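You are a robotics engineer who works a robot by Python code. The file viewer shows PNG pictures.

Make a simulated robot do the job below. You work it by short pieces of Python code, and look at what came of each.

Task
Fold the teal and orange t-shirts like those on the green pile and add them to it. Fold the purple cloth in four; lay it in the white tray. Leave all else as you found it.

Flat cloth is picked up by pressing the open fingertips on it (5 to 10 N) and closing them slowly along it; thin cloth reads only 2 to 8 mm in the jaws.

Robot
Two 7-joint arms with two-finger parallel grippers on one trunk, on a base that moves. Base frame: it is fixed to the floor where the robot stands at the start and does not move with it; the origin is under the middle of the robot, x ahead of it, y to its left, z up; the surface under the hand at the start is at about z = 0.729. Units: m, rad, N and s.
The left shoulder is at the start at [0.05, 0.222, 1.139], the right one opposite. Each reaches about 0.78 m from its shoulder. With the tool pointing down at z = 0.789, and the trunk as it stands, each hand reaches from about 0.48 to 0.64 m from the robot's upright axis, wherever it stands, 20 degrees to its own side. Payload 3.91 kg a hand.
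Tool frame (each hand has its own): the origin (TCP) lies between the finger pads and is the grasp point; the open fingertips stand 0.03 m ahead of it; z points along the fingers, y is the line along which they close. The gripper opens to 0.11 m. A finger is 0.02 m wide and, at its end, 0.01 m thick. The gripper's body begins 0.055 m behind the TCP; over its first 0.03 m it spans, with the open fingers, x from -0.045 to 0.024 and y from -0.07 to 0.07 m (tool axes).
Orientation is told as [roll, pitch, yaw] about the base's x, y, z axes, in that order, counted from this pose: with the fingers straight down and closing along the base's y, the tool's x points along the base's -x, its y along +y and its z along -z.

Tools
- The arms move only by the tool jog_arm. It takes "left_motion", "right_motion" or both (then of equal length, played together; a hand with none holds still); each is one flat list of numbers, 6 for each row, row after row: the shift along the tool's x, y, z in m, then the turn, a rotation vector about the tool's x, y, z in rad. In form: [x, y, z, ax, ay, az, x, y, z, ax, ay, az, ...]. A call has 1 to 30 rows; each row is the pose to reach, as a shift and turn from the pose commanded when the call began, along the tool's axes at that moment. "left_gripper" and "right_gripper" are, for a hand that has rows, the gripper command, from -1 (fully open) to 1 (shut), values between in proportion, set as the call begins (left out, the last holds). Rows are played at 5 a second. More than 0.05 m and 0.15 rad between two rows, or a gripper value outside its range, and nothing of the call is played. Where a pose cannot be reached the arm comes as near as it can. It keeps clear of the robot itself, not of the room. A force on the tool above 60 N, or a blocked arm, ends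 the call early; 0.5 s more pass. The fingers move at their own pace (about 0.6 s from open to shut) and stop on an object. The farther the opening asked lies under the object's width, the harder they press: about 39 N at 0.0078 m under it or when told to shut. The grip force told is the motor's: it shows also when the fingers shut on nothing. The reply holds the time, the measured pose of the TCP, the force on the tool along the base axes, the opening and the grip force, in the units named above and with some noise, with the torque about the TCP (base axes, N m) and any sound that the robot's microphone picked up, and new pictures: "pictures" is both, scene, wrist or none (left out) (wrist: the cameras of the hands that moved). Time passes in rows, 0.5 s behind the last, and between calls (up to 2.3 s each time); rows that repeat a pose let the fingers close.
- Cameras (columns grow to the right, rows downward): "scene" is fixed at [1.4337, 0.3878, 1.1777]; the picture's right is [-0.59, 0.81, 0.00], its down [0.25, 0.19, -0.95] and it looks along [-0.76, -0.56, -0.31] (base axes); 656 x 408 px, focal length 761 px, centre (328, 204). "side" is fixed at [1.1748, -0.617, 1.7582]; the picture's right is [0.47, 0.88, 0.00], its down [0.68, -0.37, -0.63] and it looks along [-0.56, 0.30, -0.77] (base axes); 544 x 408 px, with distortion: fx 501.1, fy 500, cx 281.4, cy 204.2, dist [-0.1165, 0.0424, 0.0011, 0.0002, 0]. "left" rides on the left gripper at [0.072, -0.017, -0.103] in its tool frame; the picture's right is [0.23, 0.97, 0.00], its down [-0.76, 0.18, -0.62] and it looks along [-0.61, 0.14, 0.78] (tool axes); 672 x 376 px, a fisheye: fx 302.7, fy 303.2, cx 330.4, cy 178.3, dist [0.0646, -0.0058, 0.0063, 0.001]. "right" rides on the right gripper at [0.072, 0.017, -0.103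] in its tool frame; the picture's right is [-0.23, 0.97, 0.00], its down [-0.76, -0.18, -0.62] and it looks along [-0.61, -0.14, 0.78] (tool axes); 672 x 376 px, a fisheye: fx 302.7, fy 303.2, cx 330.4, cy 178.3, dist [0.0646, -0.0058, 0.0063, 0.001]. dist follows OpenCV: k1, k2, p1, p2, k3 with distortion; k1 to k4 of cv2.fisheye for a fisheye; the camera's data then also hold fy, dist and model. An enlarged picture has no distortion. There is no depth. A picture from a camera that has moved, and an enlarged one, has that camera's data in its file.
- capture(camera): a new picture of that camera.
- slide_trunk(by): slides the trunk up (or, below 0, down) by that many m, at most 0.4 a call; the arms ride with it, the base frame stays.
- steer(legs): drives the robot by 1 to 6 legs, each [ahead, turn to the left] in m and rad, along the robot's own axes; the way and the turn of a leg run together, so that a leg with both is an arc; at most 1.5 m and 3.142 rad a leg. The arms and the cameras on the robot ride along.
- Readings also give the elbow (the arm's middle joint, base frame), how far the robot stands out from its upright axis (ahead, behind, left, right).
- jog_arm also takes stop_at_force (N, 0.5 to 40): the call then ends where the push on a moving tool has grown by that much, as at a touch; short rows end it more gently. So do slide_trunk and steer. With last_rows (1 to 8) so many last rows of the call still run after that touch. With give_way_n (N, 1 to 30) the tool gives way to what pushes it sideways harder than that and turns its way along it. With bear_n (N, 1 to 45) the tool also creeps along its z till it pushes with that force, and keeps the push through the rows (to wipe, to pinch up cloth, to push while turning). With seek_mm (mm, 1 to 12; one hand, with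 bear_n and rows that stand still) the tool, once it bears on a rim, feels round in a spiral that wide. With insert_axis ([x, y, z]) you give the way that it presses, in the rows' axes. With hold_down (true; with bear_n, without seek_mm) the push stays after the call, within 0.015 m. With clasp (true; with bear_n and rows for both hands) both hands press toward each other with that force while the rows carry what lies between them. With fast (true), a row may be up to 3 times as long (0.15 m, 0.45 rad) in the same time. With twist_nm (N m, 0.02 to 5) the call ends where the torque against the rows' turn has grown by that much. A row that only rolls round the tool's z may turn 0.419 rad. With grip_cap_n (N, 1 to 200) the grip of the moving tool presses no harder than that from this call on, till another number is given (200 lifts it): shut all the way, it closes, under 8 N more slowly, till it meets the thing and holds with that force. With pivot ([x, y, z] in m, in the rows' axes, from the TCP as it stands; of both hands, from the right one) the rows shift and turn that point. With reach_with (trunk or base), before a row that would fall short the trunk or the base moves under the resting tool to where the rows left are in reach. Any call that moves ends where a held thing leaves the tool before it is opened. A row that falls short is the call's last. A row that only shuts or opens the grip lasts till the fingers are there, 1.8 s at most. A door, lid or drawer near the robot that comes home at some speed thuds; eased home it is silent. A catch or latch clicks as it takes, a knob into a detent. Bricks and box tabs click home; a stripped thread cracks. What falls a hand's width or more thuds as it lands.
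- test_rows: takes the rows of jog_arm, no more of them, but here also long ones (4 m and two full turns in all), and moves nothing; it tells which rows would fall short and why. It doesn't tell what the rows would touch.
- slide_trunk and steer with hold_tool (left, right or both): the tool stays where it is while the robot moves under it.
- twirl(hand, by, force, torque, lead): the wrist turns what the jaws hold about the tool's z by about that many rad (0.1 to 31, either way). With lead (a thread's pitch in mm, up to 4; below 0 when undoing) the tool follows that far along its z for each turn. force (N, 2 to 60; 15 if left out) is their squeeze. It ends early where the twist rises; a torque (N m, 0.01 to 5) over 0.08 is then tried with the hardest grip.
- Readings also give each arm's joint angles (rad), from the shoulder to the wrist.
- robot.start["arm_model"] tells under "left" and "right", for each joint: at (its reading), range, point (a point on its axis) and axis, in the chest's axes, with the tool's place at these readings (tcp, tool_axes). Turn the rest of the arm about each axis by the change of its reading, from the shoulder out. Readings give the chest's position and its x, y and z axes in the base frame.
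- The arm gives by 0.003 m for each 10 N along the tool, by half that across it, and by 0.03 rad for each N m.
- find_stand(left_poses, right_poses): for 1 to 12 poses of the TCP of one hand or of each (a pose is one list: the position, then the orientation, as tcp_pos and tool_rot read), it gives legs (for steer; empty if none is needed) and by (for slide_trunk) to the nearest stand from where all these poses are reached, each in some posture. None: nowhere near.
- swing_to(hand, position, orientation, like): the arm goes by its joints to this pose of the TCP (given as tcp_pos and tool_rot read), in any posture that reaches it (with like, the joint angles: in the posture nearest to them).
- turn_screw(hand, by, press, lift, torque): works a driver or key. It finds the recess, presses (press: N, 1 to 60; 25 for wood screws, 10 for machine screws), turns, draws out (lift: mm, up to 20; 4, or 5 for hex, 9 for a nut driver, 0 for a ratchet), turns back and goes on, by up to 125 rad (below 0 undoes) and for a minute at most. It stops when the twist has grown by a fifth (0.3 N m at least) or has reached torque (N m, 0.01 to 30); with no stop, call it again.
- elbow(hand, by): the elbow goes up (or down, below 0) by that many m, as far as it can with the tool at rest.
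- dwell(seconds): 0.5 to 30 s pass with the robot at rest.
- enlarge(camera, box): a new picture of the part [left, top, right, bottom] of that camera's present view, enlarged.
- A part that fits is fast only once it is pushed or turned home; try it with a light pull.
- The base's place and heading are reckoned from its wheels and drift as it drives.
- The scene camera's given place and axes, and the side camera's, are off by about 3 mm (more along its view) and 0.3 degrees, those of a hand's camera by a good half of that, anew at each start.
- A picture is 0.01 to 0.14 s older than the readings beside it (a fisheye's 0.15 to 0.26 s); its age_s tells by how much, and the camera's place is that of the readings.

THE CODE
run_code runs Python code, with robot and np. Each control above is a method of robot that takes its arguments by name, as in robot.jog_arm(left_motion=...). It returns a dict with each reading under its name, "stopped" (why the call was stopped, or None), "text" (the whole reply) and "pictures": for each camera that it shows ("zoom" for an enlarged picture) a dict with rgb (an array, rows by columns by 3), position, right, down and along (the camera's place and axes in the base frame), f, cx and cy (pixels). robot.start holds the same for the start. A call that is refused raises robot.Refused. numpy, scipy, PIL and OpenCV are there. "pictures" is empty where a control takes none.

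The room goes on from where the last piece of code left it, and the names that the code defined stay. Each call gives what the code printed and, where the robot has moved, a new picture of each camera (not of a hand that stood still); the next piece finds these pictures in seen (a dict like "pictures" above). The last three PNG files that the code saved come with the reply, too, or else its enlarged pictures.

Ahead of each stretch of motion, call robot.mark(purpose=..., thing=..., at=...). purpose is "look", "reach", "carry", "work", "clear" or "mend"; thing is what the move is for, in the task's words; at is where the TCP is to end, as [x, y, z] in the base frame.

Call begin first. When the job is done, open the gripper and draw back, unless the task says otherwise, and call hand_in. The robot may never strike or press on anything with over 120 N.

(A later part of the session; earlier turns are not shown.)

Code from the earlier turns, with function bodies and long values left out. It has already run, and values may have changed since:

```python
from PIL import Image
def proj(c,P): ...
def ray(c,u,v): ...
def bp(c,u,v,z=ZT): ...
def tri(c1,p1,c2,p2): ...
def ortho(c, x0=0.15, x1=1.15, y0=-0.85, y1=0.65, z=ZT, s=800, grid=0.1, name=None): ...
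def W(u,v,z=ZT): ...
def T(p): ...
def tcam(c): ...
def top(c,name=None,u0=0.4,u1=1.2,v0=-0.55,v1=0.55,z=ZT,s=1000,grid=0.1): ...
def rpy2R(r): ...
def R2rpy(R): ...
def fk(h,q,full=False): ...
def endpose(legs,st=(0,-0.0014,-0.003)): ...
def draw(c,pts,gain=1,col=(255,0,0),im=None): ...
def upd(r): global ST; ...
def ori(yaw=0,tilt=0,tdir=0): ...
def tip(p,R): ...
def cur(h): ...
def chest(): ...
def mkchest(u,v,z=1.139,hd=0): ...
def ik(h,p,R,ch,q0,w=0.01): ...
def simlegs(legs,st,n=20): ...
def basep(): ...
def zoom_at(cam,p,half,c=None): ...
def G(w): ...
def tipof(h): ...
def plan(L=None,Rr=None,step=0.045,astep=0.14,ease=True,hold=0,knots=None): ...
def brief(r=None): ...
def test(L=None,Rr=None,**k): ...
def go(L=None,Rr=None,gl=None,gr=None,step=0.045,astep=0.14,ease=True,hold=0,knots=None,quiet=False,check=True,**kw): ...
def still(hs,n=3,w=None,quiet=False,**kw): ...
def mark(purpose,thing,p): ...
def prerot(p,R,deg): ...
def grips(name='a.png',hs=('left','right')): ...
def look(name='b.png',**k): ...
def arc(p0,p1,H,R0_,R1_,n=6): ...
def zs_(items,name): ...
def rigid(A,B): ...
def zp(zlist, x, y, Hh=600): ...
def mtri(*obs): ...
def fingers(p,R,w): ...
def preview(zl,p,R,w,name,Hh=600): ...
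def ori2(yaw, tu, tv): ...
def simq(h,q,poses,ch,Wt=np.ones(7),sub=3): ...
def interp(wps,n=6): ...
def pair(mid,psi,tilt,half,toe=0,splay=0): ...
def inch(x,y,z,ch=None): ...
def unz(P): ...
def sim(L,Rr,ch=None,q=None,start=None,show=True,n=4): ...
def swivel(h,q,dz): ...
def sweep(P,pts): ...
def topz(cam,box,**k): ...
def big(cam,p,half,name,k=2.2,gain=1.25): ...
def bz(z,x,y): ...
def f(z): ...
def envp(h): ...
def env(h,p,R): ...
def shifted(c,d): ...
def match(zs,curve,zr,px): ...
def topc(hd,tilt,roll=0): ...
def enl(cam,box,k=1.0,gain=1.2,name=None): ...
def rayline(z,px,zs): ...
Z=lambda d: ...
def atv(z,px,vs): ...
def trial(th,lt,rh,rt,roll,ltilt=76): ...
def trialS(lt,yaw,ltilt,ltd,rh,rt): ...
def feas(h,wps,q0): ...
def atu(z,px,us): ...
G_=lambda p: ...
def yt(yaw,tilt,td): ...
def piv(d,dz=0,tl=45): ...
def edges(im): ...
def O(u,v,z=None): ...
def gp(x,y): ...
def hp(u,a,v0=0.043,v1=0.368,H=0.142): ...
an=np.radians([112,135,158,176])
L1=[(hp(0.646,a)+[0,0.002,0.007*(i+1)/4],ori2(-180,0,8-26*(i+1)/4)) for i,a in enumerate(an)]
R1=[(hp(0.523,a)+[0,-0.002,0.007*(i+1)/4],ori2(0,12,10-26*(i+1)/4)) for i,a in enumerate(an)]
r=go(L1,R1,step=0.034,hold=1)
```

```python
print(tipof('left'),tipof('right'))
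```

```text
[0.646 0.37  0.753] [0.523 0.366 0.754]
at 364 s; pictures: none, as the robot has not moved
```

```python
c=look('b.png',u0=0.42,u1=0.80,v0=0.1,v1=0.52,s=2000,grid=0.05)
z=enl('scene',[330,110,656,310],k=1.5,name='a.png')
l=robot.capture(camera='left')['pictures']['left'];r=robot.capture(camera='right')['pictures']['right']
Image.fromarray(np.vstack([l['rgb'],r['rgb']])).resize((1008,1128)).save('c.png')
brief()
```

```text
left tip [0.646 0.37  0.753] w 0.005 F [-1.   2.6 -0.1] elb [0.399 0.573 1.026] q [ 1.16  0.41 -1.5   1.27  1.51 -1.21 -2.65]
right tip [0.523 0.366 0.754] w 0.0062 F [-1.5 -1.4 -1.2] elb [0.537 0.149 1.023] q [ 1.16 -0.27 -1.74  1.2   1.09 -1.7   1.83]
t 363.9 chest [0.206 0.171 1.138] hd 18.0
at 364 s; pictures: b.png, a.png, c.png
```

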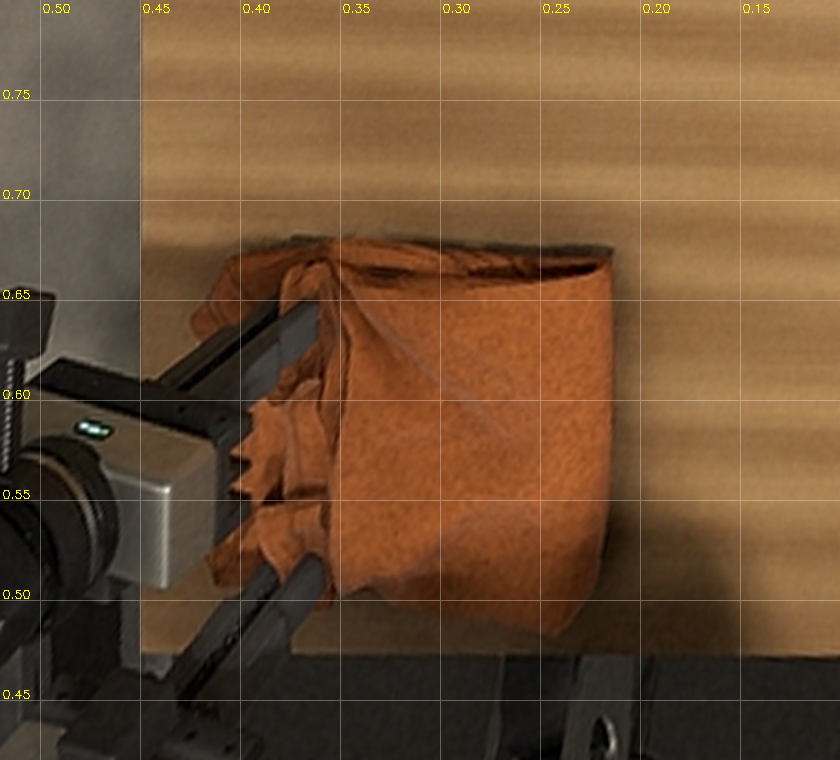

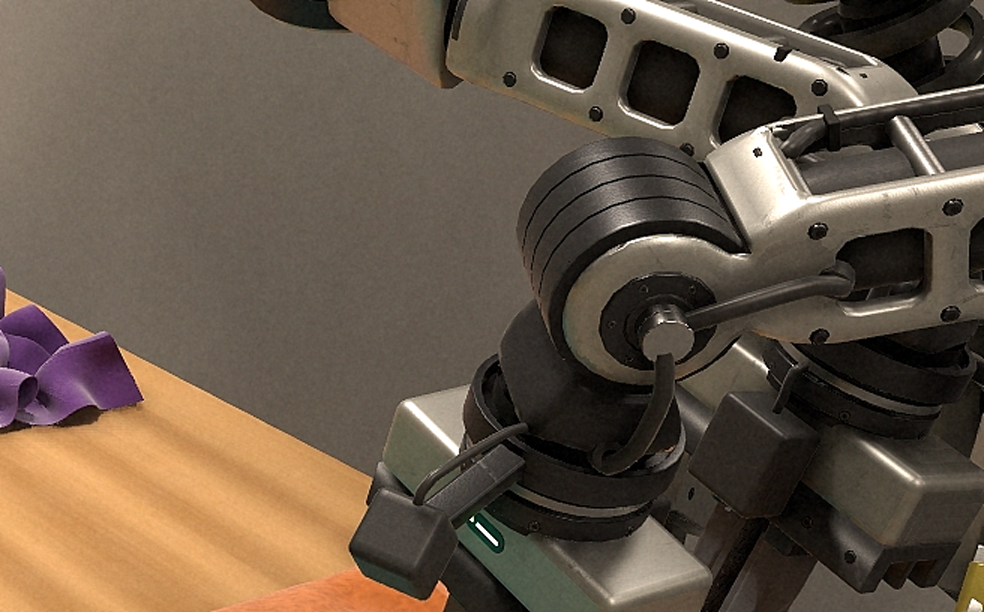

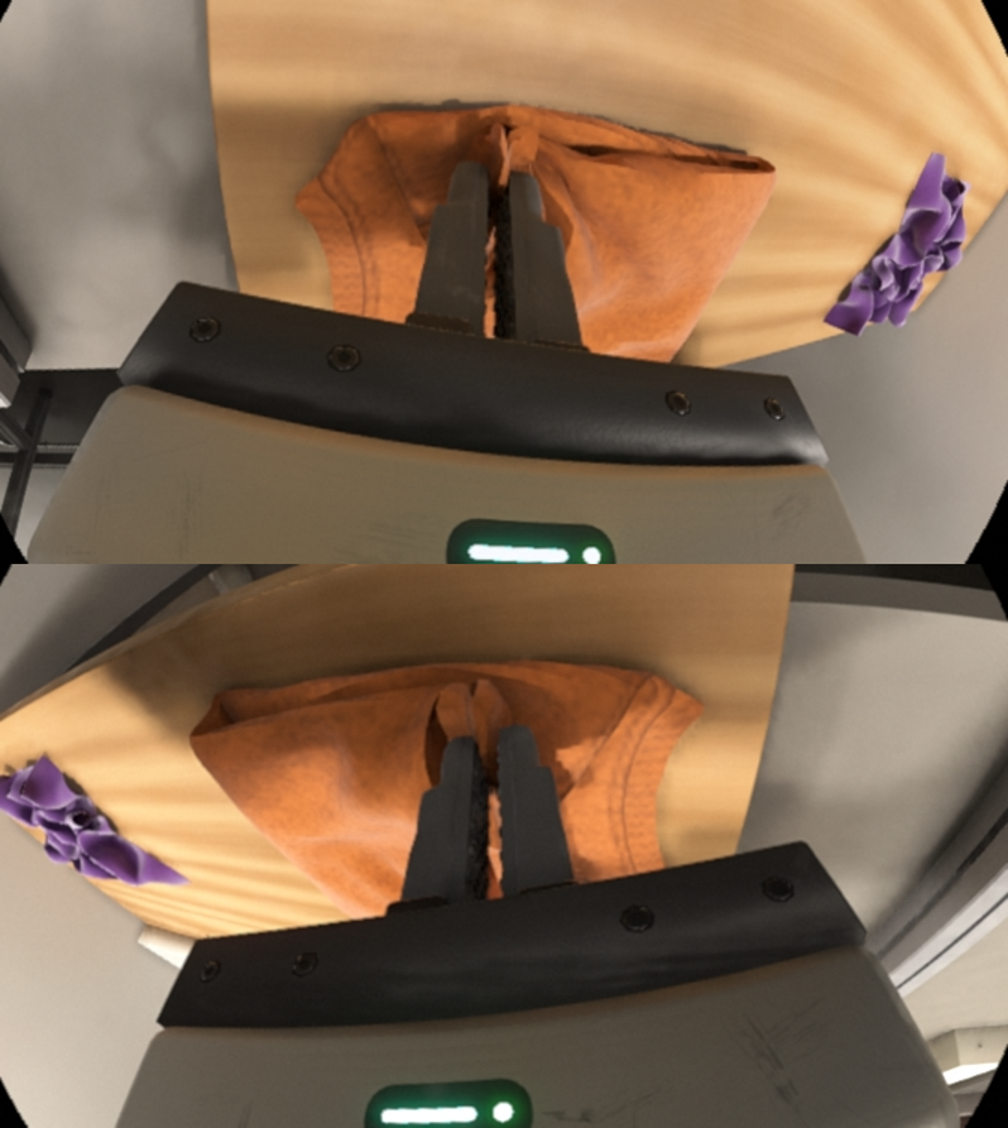

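```python
pl,pr=tipof('left'),tipof('right')
mark('clear','orange t-shirt',(0.585,0.37,0.80))
r=go([(pl+[0,0.001,0],None),(pl+[0,0.003,0.002],None),(pl+[0,0.012,0.02],None),(pl+[0,0.012,0.045],ori2(-180,0,-8))],
     [(pr+[0,0.001,0],None),(pr+[0,0.003,0.002],None),(pr+[0,0.012,0.02],None),(pr+[0,0.012,0.045],ori2(0,12,-8))],gl=0.022,gr=0.022,knots=True)
```

```text
Traceback (most recent call last):
  File "code166", line 3, in <module>
    r=go([(pl+[0,0.001,0],None),(pl+[0,0.003,0.002],None),(pl+[0,0.012,0.02],None),(pl+[0,0.012,0.045],ori2(-180,0,-8))],
  File "code13", line 42, in go
    rows,_=plan(L,Rr,step,astep,ease,hold,knots)
           ~~~~^^^^^^^^^^^^^^^^^^^^^^^^^^^^^^^^^
  File "code13", line 18, in plan
    s=np.linspace(0,knots[-1],600); D={}
                    ~~~~~^^^^
TypeError: 'bool' object is not subscriptable
at 364 s; pictures: none, as the robot has not moved
```

```python
pl,pr=tipof('left'),tipof('right')
mark('clear','orange t-shirt',(0.585,0.37,0.80))
r=go([(pl+[0,0.003,0.001],None),(pl+[0,0.012,0.02],None),(pl+[0,0.012,0.042],ori2(-180,0,-8))],
     [(pr+[0,0.003,0.001],None),(pr+[0,0.012,0.02],None),(pr+[0,0.012,0.042],ori2(0,12,-8))],gl=0.022,gr=0.022,step=0.016,astep=0.09)
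c=look('b.png',u0=0.42,u1=0.80,v0=0.1,v1=0.52,s=2000,grid=0.05)
grips('a.png')
```

```text
left tip [0.647 0.382 0.796] w 0.022 F [-2.   1.   1.1] elb [0.412 0.575 1.062] q [ 1.3   0.4  -1.57  1.38  1.45 -1.33 -2.48]
right tip [0.523 0.378 0.796] w 0.022 F [-1.3 -1.3  0.1] elb [0.557 0.133 1.042] q [ 1.24 -0.2  -1.67  1.38  1.11 -1.68  1.9 ]
t 365.4 chest [0.206 0.171 1.138] hd 18.0
  >> ["left joints allow a turn about the tool's z of: [0.524, -5.585]", "right joints allow a turn about the tool's z of: [1.396, -4.887]"]
at 365 s; pictures: scene, right, left, side, b.png, a.png
```

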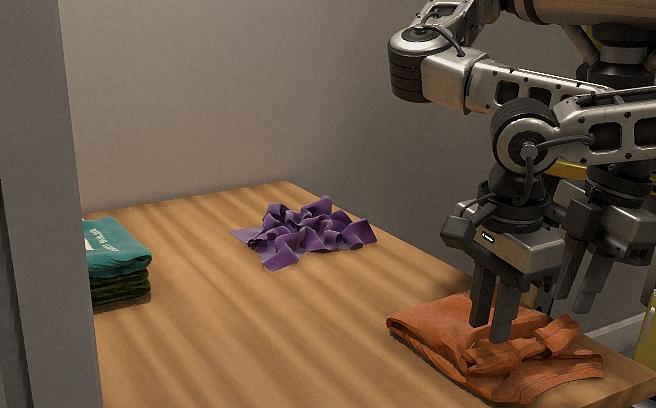

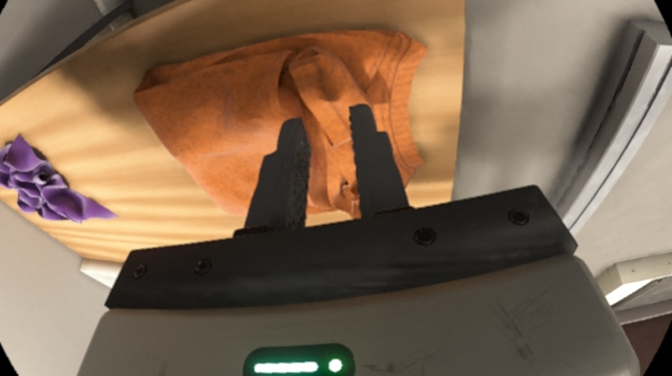

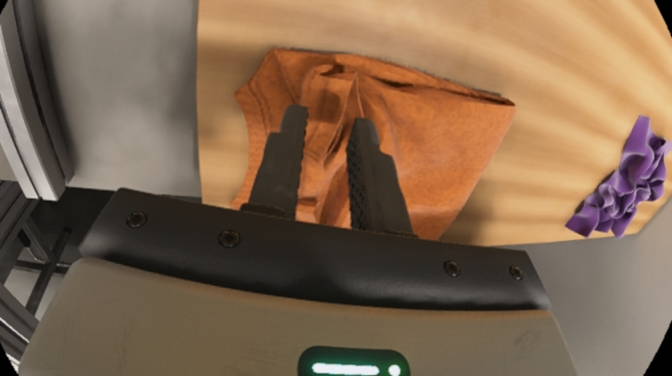

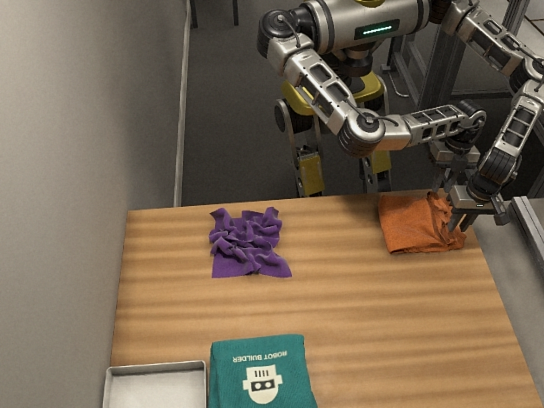

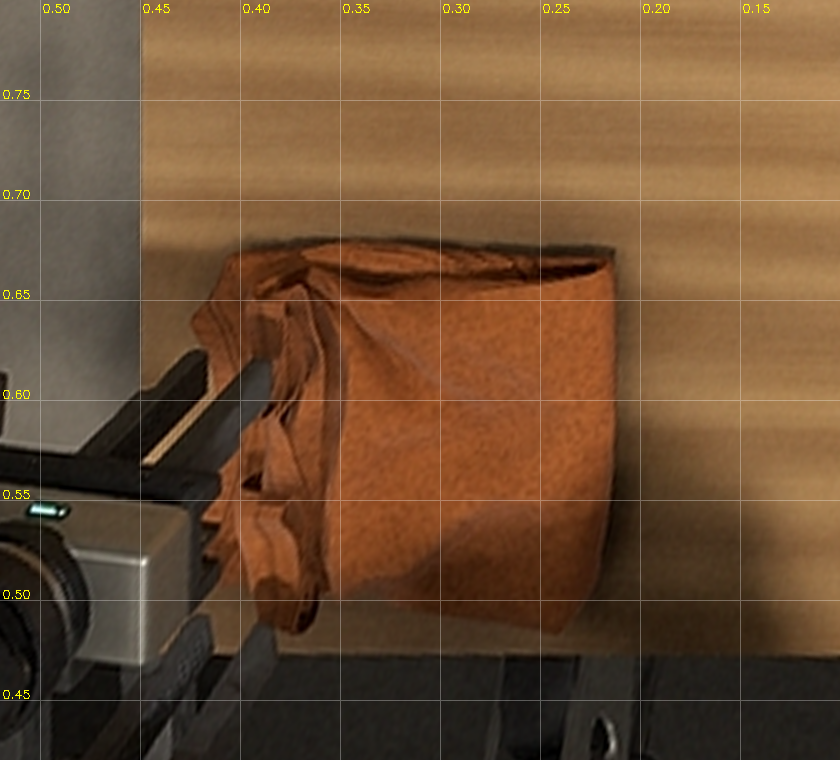

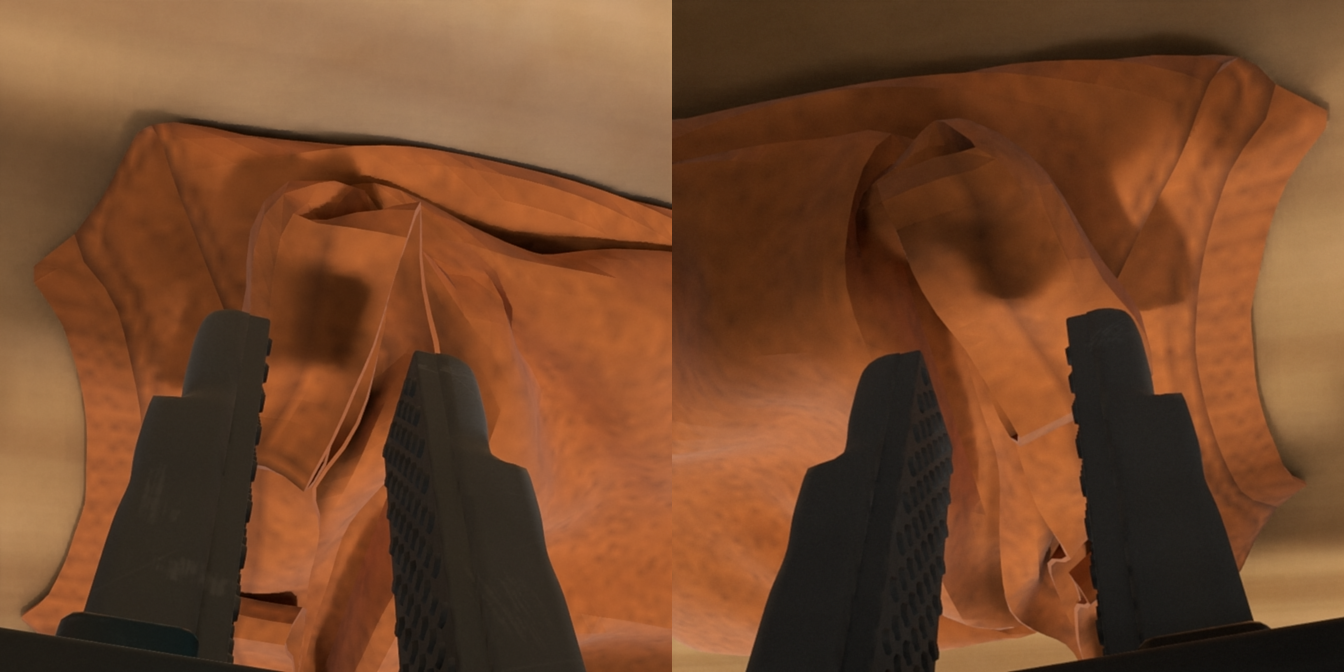

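```python
z=enl('scene',[370,270,640,408],k=1.8,gain=1.4,name='a.png')
z2=enl('side',[370,180,480,270],k=1.6,gain=1.4,name='b.png')
print(z['im'].shape,z2['im'].shape)
```

```text
(734, 1181, 3) (656, 870, 3)
at 365 s; pictures: a.png, b.png
```

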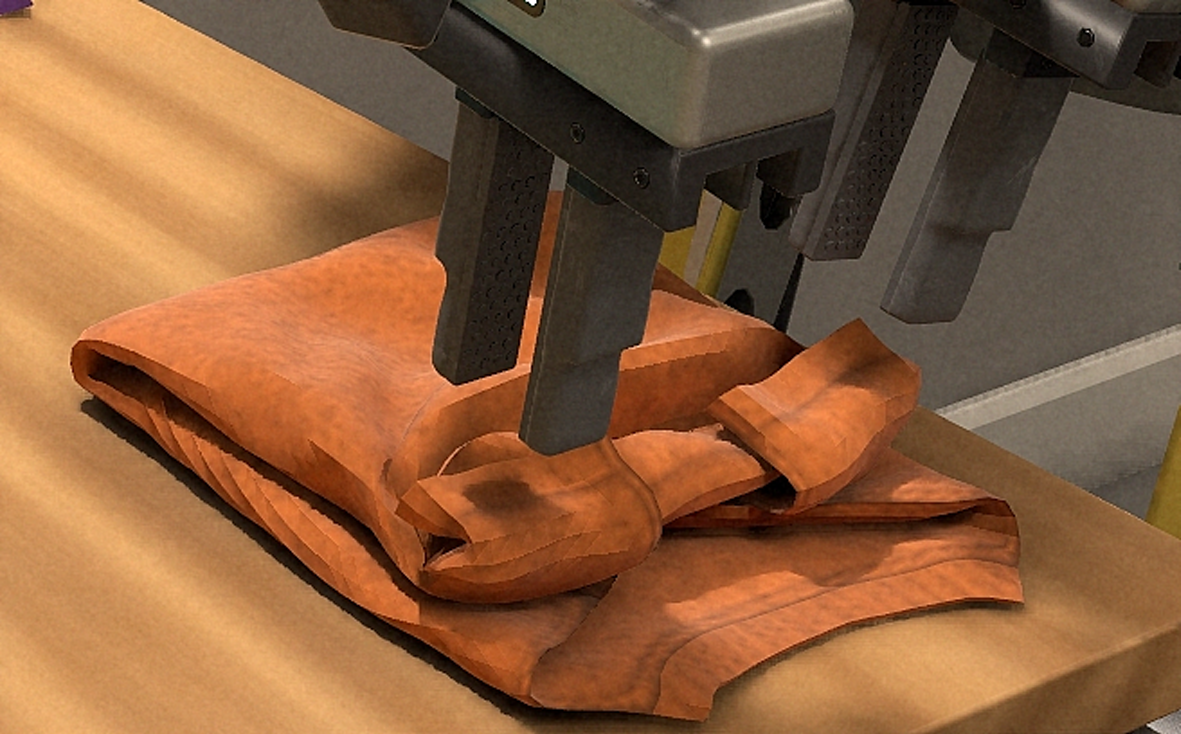

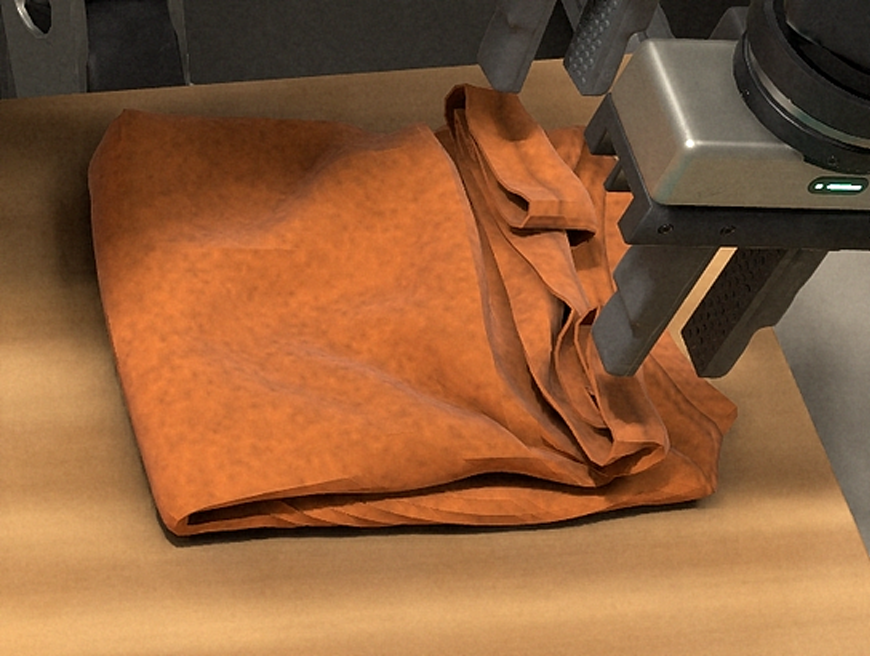

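```python
for n,a,b in [('far hem tip',(398,512),(607,464)),('near hem',(862,320),(460,86)),('near flap inner',(710,405),(526,224)),('near flap inner bend',(797,490),(595,235)),('far fold corner',(73,355),(172,532)),('far shoulder',(535,702),(713,495)),('far collar',(708,718),(735,420)),('ridge near',(765,322),(430,128))]:
    print(n,mtri(bz(z,*a),bz(z2,*b)))
print(tipof('left'),tipof('right'))
print('left finger', mtri(bz(z,480,378),bz(z2,622,374)))
```

```text
far hem tip (array([0.676, 0.359, 0.762]), [0.0013, 0.0013])
near hem (array([0.512, 0.355, 0.77 ]), [0.0026, 0.0026])
near flap inner (array([0.574, 0.362, 0.765]), [0.0018, 0.0018])
near flap inner bend (array([0.572, 0.391, 0.753]), [0.0023, 0.0023])
far fold corner (array([0.673, 0.214, 0.74 ]), [0.0028, 0.0028])
far shoulder (array([0.672, 0.406, 0.733]), [0.002, 0.002])
far collar (array([0.638, 0.427, 0.728]), [0.0031, 0.0031])
ridge near (array([0.53 , 0.339, 0.768]), [0.0015, 0.0015])
[0.647 0.382 0.796] [0.523 0.378 0.796]
left finger (array([0.658, 0.362, 0.794]), [0.0043, 0.0043])
at 365 s; pictures: none, as the robot has not moved
```

```python
RL=ori2(-180,0,4);RR_=ori2(0,12,4)
mark('work','orange t-shirt',(0.585,0.36,0.74))
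L=[((0.644,0.345,0.795),ori2(-180,0,-2)),((0.642,0.320,0.772),RL),((0.642,0.318,0.742),RL)]
Rr=[((0.524,0.342,0.795),ori2(0,12,-2)),((0.524,0.317,0.772),RR_),((0.524,0.315,0.742),RR_)]
sim(L,Rr)
r=go(L,Rr,gl=0,gr=0,step=0.03)
r=still(('left','right'),n=4,bear_n=7)
grips('a.png')
z=enl('scene',[370,270,640,408],k=1.8,gain=1.4,name='b.png')
```

```text
left elbow v 0.501..0.568 zmin 1.043 err 0.0000 0.000 end q [ 1.25  0.12 -1.72  1.24  1.28 -1.36 -2.26] elb [0.448 0.501 1.043]
right elbow v 0.036..0.120 zmin 1.008 err 0.0000 0.000 end q [ 1.13  0.14 -1.76  1.77  0.87 -1.46  2.05] elb [0.584 0.036 1.008]
left tip [0.641 0.317 0.743] w 0.0 F [0.1 1.2 2.7] elb [0.447 0.501 1.041] q [ 1.24  0.12 -1.7   1.24  1.27 -1.36 -2.28]
right tip [0.524 0.315 0.742] w 0.0 F [-0.8 -1.   1. ] elb [0.584 0.036 1.008] q [ 1.13  0.14 -1.76  1.76  0.87 -1.45  2.05]
t 366.8 chest [0.206 0.171 1.139] hd 18.0
  >> ["left joints allow a turn about the tool's z of: [0.698, -5.585]", "right joints allow a turn about the tool's z of: [1.745, -5.411]"]
left tip [0.641 0.318 0.741] w 0.0 F [-0.2  1.1  5.3] elb [0.447 0.5   1.039] q [ 1.24  0.12 -1.7   1.24  1.27 -1.36 -2.28]
right tip [0.524 0.315 0.74 ] w 0.0 F [-1.3 -1.3  5.7] elb [0.583 0.036 1.007] q [ 1.12  0.14 -1.76  1.76  0.86 -1.45  2.05]
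t 367.9 chest [0.206 0.171 1.139] hd 18.0
  >> ["left joints allow a turn about the tool's z of: [0.698, -5.585]", "right joints allow a turn about the tool's z of: [1.745, -5.411]"]
at 368 s; pictures: scene, right, left, side, a.png, b.png
```

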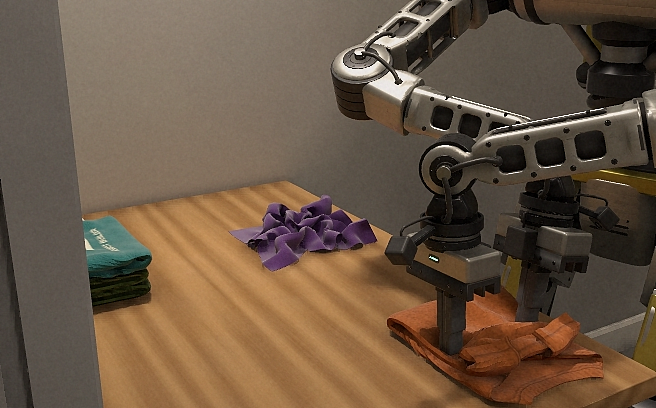

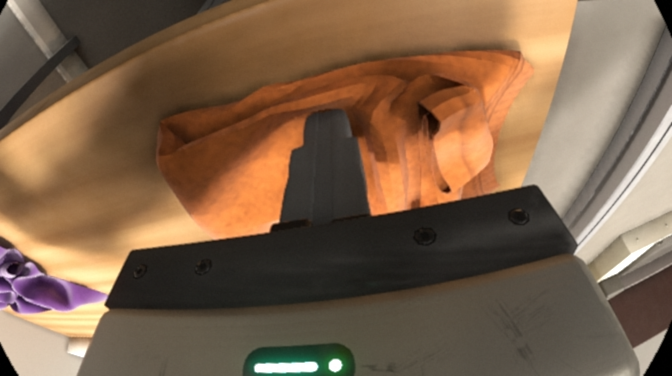

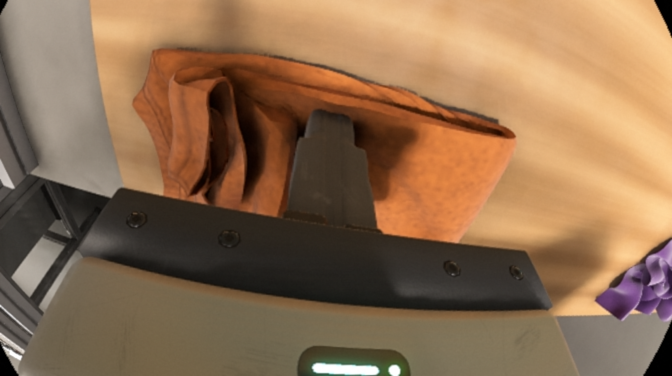

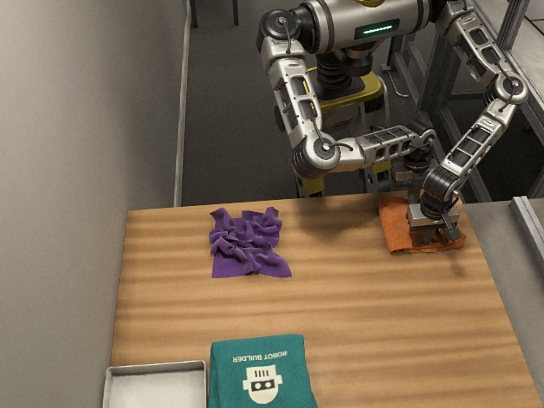

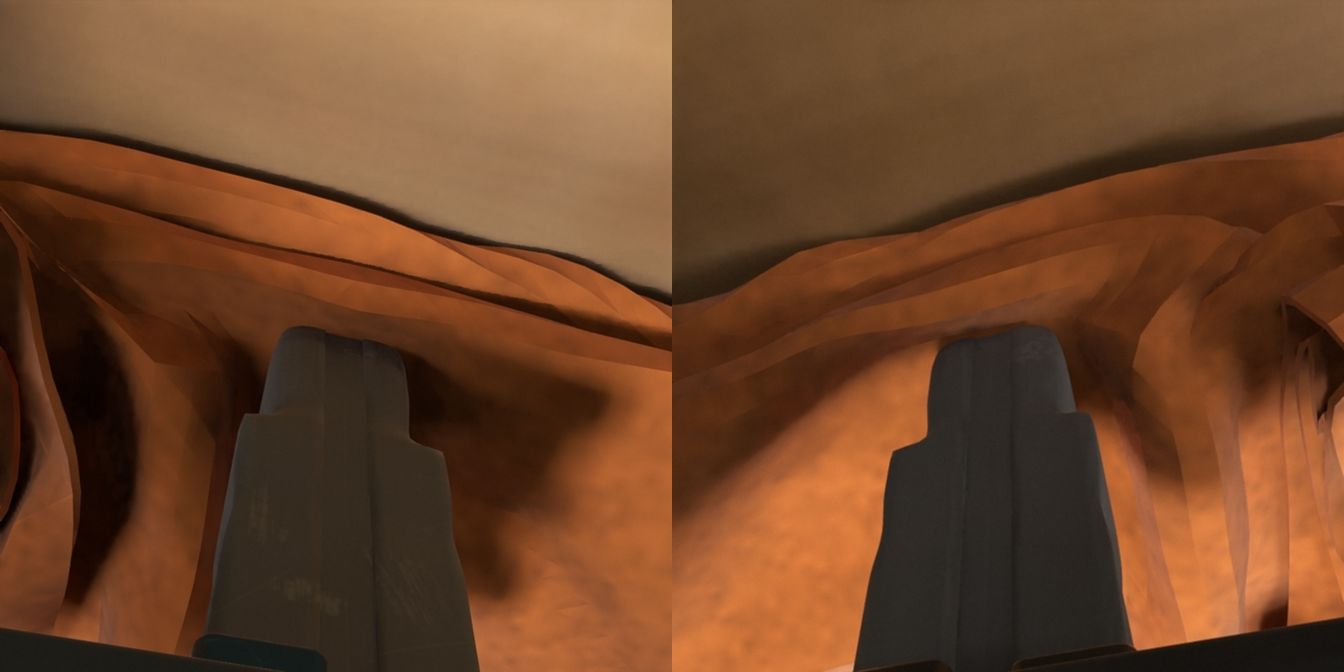

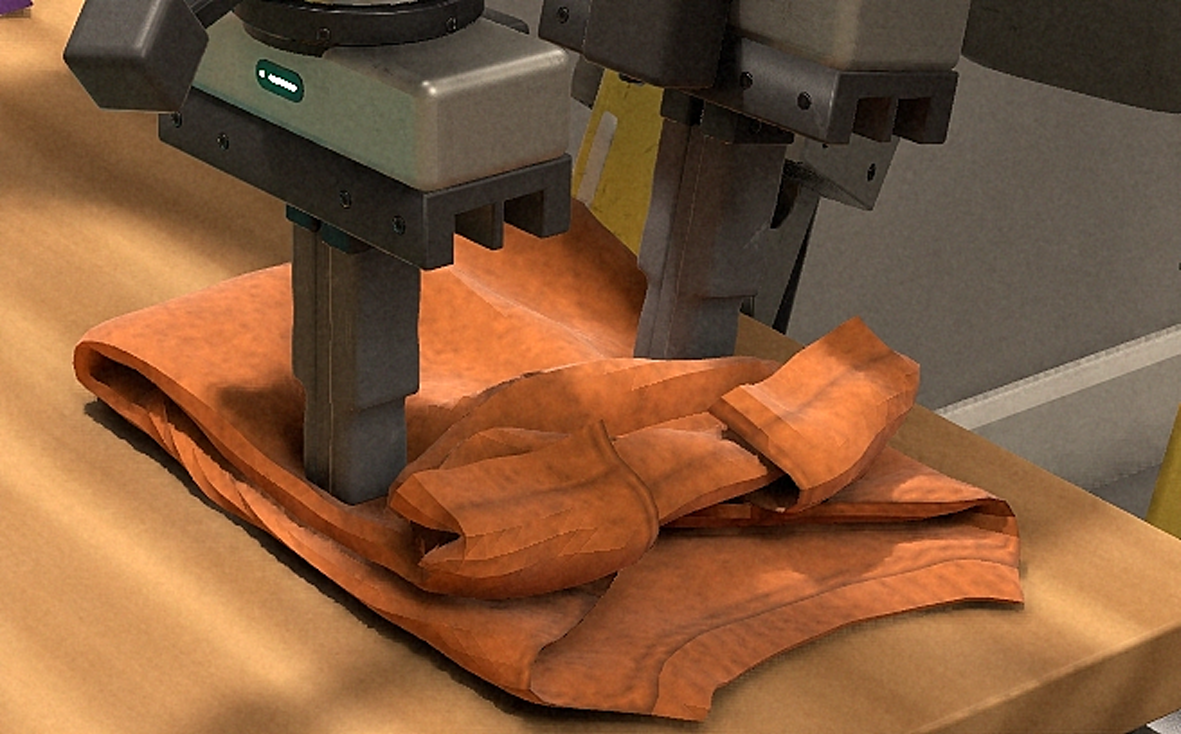

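```python
pl,pr=tipof('left'),tipof('right')
d=np.array([0,0.048,0.0033])
r=go([(pl+d,None)],[(pr+d,None)],gl=0.10,gr=0.10,step=0.0165,ease=False,hold=2,bear_n=7)
z=enl('scene',[370,270,640,408],k=1.8,gain=1.4,name='b.png')
z2=enl('side',[370,180,490,270],k=1.6,gain=1.4,name='a.png')
```

```text
left tip [0.641 0.364 0.743] w 0.1001 F [0.1 0.9 4.4] elb [0.432 0.534 1.043] q [ 1.25  0.24 -1.69  1.29  1.27 -1.34 -2.35]
right tip [0.525 0.362 0.742] w 0.1001 F [-0.7 -4.6  5.7] elb [0.568 0.079 1.006] q [ 1.12 -0.01 -1.73  1.56  0.9  -1.46  1.98]
t 369.1 chest [0.206 0.171 1.139] hd 18.0
  >> ["left joints allow a turn about the tool's z of: [0.698, -5.585]", "right joints allow a turn about the tool's z of: [1.571, -5.236]"]
at 369 s; pictures: scene, right, left, side, b.png, a.png
```

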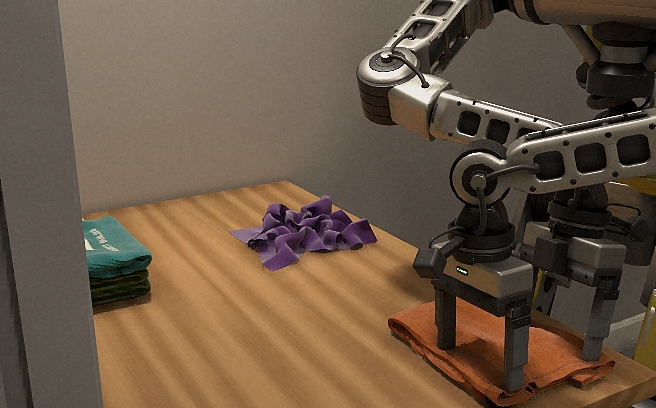

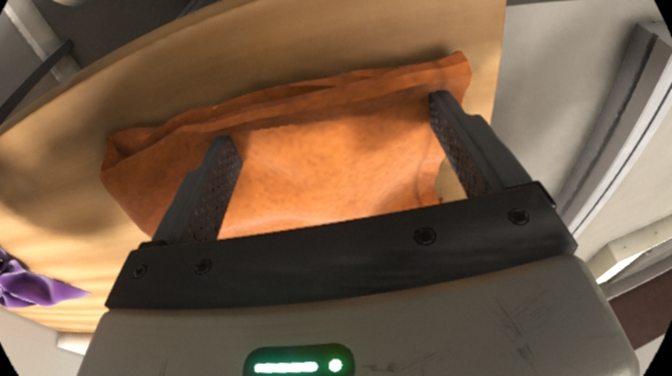

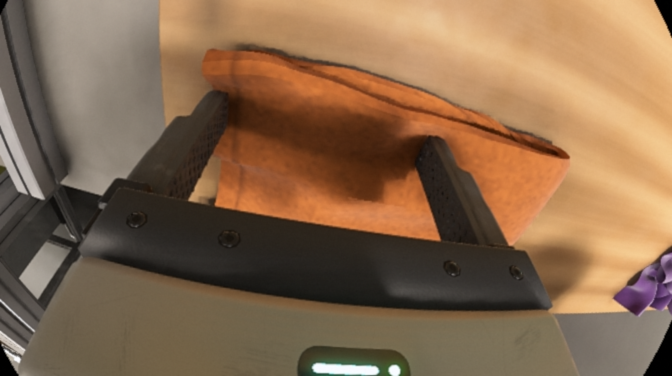

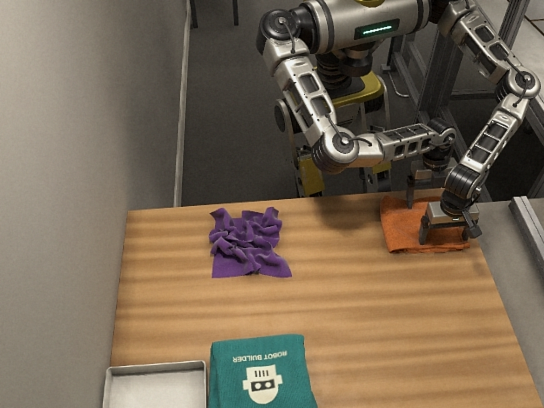

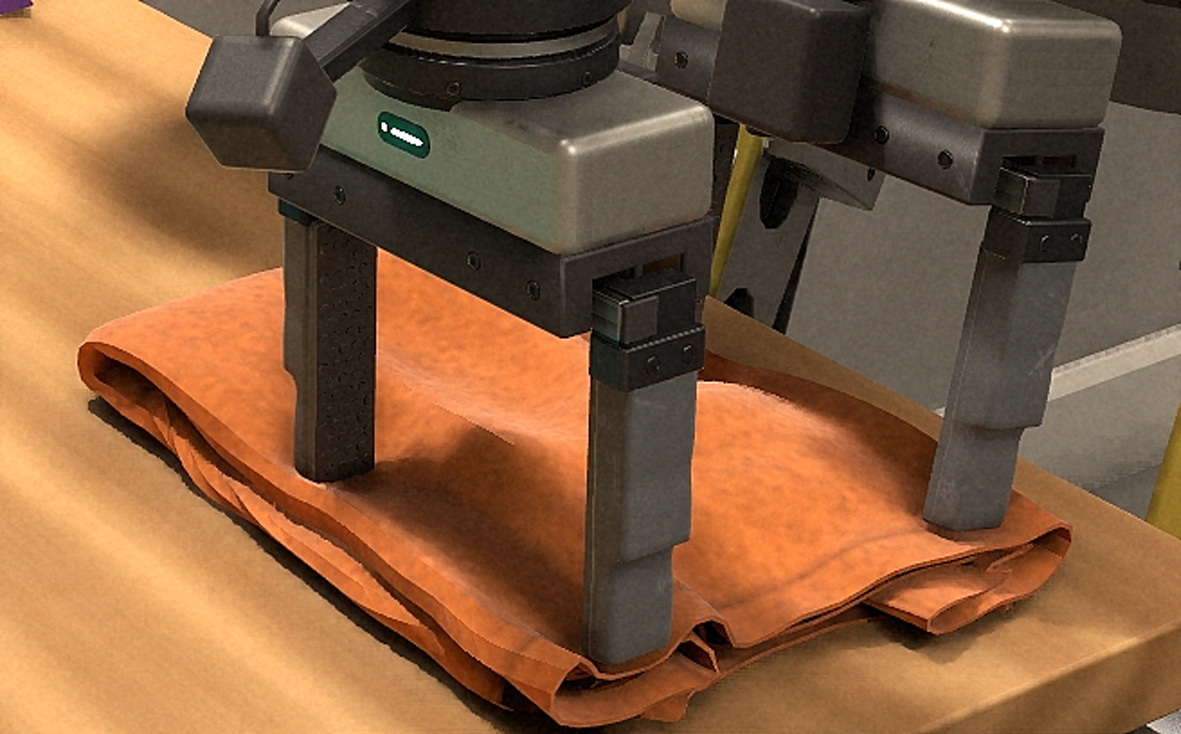

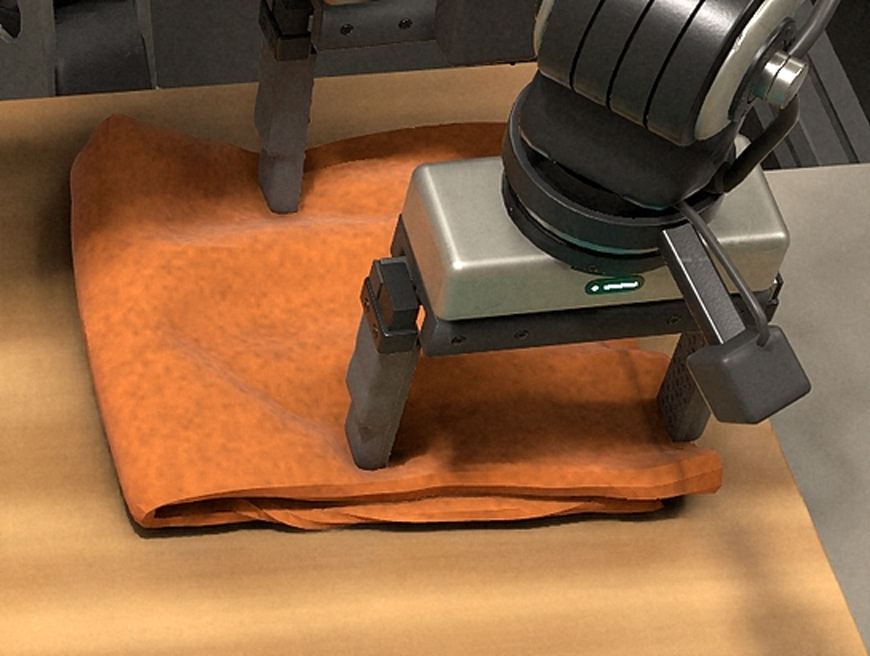

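```python
for tl,trr in [(0,15),(-8,15),(8,18)]:
  for vv in (0.225,):
    L=[((0.642,0.36,0.775),None),((0.645,0.28,0.79),None),((0.648,vv,0.775),ori2(-180,tl,6)),((0.648,vv,0.737),None)]
    Rr=[((0.525,0.36,0.775),None),((0.52,0.28,0.795),None),((0.518,vv+0.005,0.78),ori2(0,trr,6)),((0.518,vv+0.005,0.737),None)]
    print(tl,trr);test(L,Rr);sim(L,Rr)
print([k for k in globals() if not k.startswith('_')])
```

```text
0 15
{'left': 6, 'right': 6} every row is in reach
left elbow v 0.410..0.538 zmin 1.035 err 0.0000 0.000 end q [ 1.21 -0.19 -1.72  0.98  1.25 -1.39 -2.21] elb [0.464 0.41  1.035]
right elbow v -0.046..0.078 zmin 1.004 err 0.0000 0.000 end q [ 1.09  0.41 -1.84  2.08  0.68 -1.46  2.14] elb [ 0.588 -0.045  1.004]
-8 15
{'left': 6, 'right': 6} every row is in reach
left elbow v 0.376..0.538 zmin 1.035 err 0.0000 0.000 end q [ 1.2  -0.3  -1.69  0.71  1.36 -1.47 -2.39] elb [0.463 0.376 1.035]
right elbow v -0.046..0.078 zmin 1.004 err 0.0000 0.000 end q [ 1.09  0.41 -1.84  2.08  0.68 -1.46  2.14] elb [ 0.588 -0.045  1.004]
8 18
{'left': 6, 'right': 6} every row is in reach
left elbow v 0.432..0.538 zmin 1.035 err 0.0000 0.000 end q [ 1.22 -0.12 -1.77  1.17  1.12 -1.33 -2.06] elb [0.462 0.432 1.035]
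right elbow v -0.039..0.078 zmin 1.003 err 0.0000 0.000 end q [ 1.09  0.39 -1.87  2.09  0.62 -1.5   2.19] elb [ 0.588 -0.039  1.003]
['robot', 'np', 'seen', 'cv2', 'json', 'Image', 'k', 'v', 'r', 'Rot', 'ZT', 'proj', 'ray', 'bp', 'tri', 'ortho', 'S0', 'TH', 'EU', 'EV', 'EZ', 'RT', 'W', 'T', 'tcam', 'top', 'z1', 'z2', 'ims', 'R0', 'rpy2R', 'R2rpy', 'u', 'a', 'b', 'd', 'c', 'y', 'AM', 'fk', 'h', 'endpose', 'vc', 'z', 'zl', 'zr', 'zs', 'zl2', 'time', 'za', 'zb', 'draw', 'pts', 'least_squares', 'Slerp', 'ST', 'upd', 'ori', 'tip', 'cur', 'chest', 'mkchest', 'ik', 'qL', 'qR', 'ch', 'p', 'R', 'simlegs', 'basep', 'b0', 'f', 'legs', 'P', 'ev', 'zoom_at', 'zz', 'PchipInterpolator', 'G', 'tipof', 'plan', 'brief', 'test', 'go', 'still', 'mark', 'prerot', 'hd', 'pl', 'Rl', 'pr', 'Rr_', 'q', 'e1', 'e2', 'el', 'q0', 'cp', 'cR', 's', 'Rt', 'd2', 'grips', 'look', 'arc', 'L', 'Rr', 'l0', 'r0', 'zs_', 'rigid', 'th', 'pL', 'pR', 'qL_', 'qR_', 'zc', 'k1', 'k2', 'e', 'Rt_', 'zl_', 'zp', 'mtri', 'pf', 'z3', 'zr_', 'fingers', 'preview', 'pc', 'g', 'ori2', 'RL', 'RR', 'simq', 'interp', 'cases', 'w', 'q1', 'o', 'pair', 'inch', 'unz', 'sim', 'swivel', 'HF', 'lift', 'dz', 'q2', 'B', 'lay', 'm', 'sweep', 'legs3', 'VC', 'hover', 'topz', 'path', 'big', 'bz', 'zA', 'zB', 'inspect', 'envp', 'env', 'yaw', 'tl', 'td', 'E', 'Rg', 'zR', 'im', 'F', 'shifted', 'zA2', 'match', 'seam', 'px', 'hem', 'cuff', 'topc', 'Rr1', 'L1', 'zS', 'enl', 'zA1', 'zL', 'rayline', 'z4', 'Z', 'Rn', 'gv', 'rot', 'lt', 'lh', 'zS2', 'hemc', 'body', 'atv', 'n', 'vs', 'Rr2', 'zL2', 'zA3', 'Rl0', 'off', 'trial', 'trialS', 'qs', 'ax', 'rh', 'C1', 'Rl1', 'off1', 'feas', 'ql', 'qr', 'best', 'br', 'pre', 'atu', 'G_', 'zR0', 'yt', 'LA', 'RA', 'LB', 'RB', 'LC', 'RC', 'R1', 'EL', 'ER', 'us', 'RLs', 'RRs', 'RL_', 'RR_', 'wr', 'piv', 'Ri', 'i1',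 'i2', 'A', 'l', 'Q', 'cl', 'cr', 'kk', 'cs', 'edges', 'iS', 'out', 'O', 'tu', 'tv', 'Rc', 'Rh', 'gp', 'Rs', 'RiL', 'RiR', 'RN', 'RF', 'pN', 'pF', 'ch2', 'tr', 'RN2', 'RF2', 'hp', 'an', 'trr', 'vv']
at 369 s; pictures: scene, side
```

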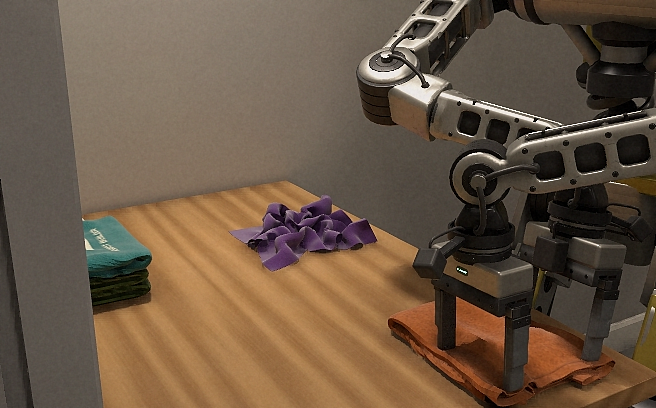

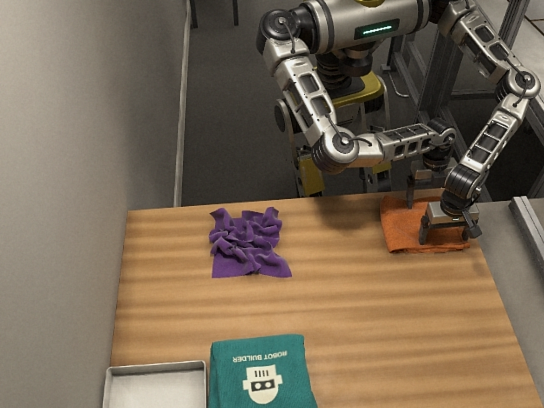

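```python
mark('reach','orange t-shirt',(0.585,0.228,0.74))
L=[((0.642,0.362,0.77),None),((0.645,0.30,0.795),None),((0.648,0.235,0.79),ori2(-180,0,6))]
Rr=[((0.523,0.36,0.77),None),((0.52,0.30,0.798),None),((0.518,0.238,0.793),ori2(0,15,6))]
r=go(L,Rr,step=0.035)
c=look('b.png',u0=0.42,u1=0.80,v0=0.1,v1=0.52,s=2000,grid=0.05)
zL=enl('left',[200,20,470,220],k=1.3,gain=1.1); zR=enl('right',[200,20,470,220],k=1.3,gain=1.3)
Image.fromarray(np.vstack([zL['im'],zR['im']])).save('a.png'); print(zL['im'].shape)
z=enl('scene',[370,270,640,408],k=1.8,gain=1.4,name='c.png')
```

```text
left tip [0.648 0.236 0.788] w 0.1001 F [1.2 0.9 1.8] elb [0.47  0.431 1.059] q [ 1.3  -0.13 -1.66  1.12  1.29 -1.5  -2.18]
right tip [0.518 0.238 0.79 ] w 0.0998 F [-1.1 -1.  -1.6] elb [ 0.598 -0.038  1.026] q [ 1.17  0.4  -1.74  2.17  0.8  -1.56  2.16]
t 370.6 chest [0.206 0.171 1.139] hd 18.0
  >> ["left joints allow a turn about the tool's z of: [0.698, -5.585]", "right joints allow a turn about the tool's z of: [1.92, -5.934]"]
(874, 874, 3)
at 371 s; pictures: scene, right, left, side, b.png, a.png, c.png
```

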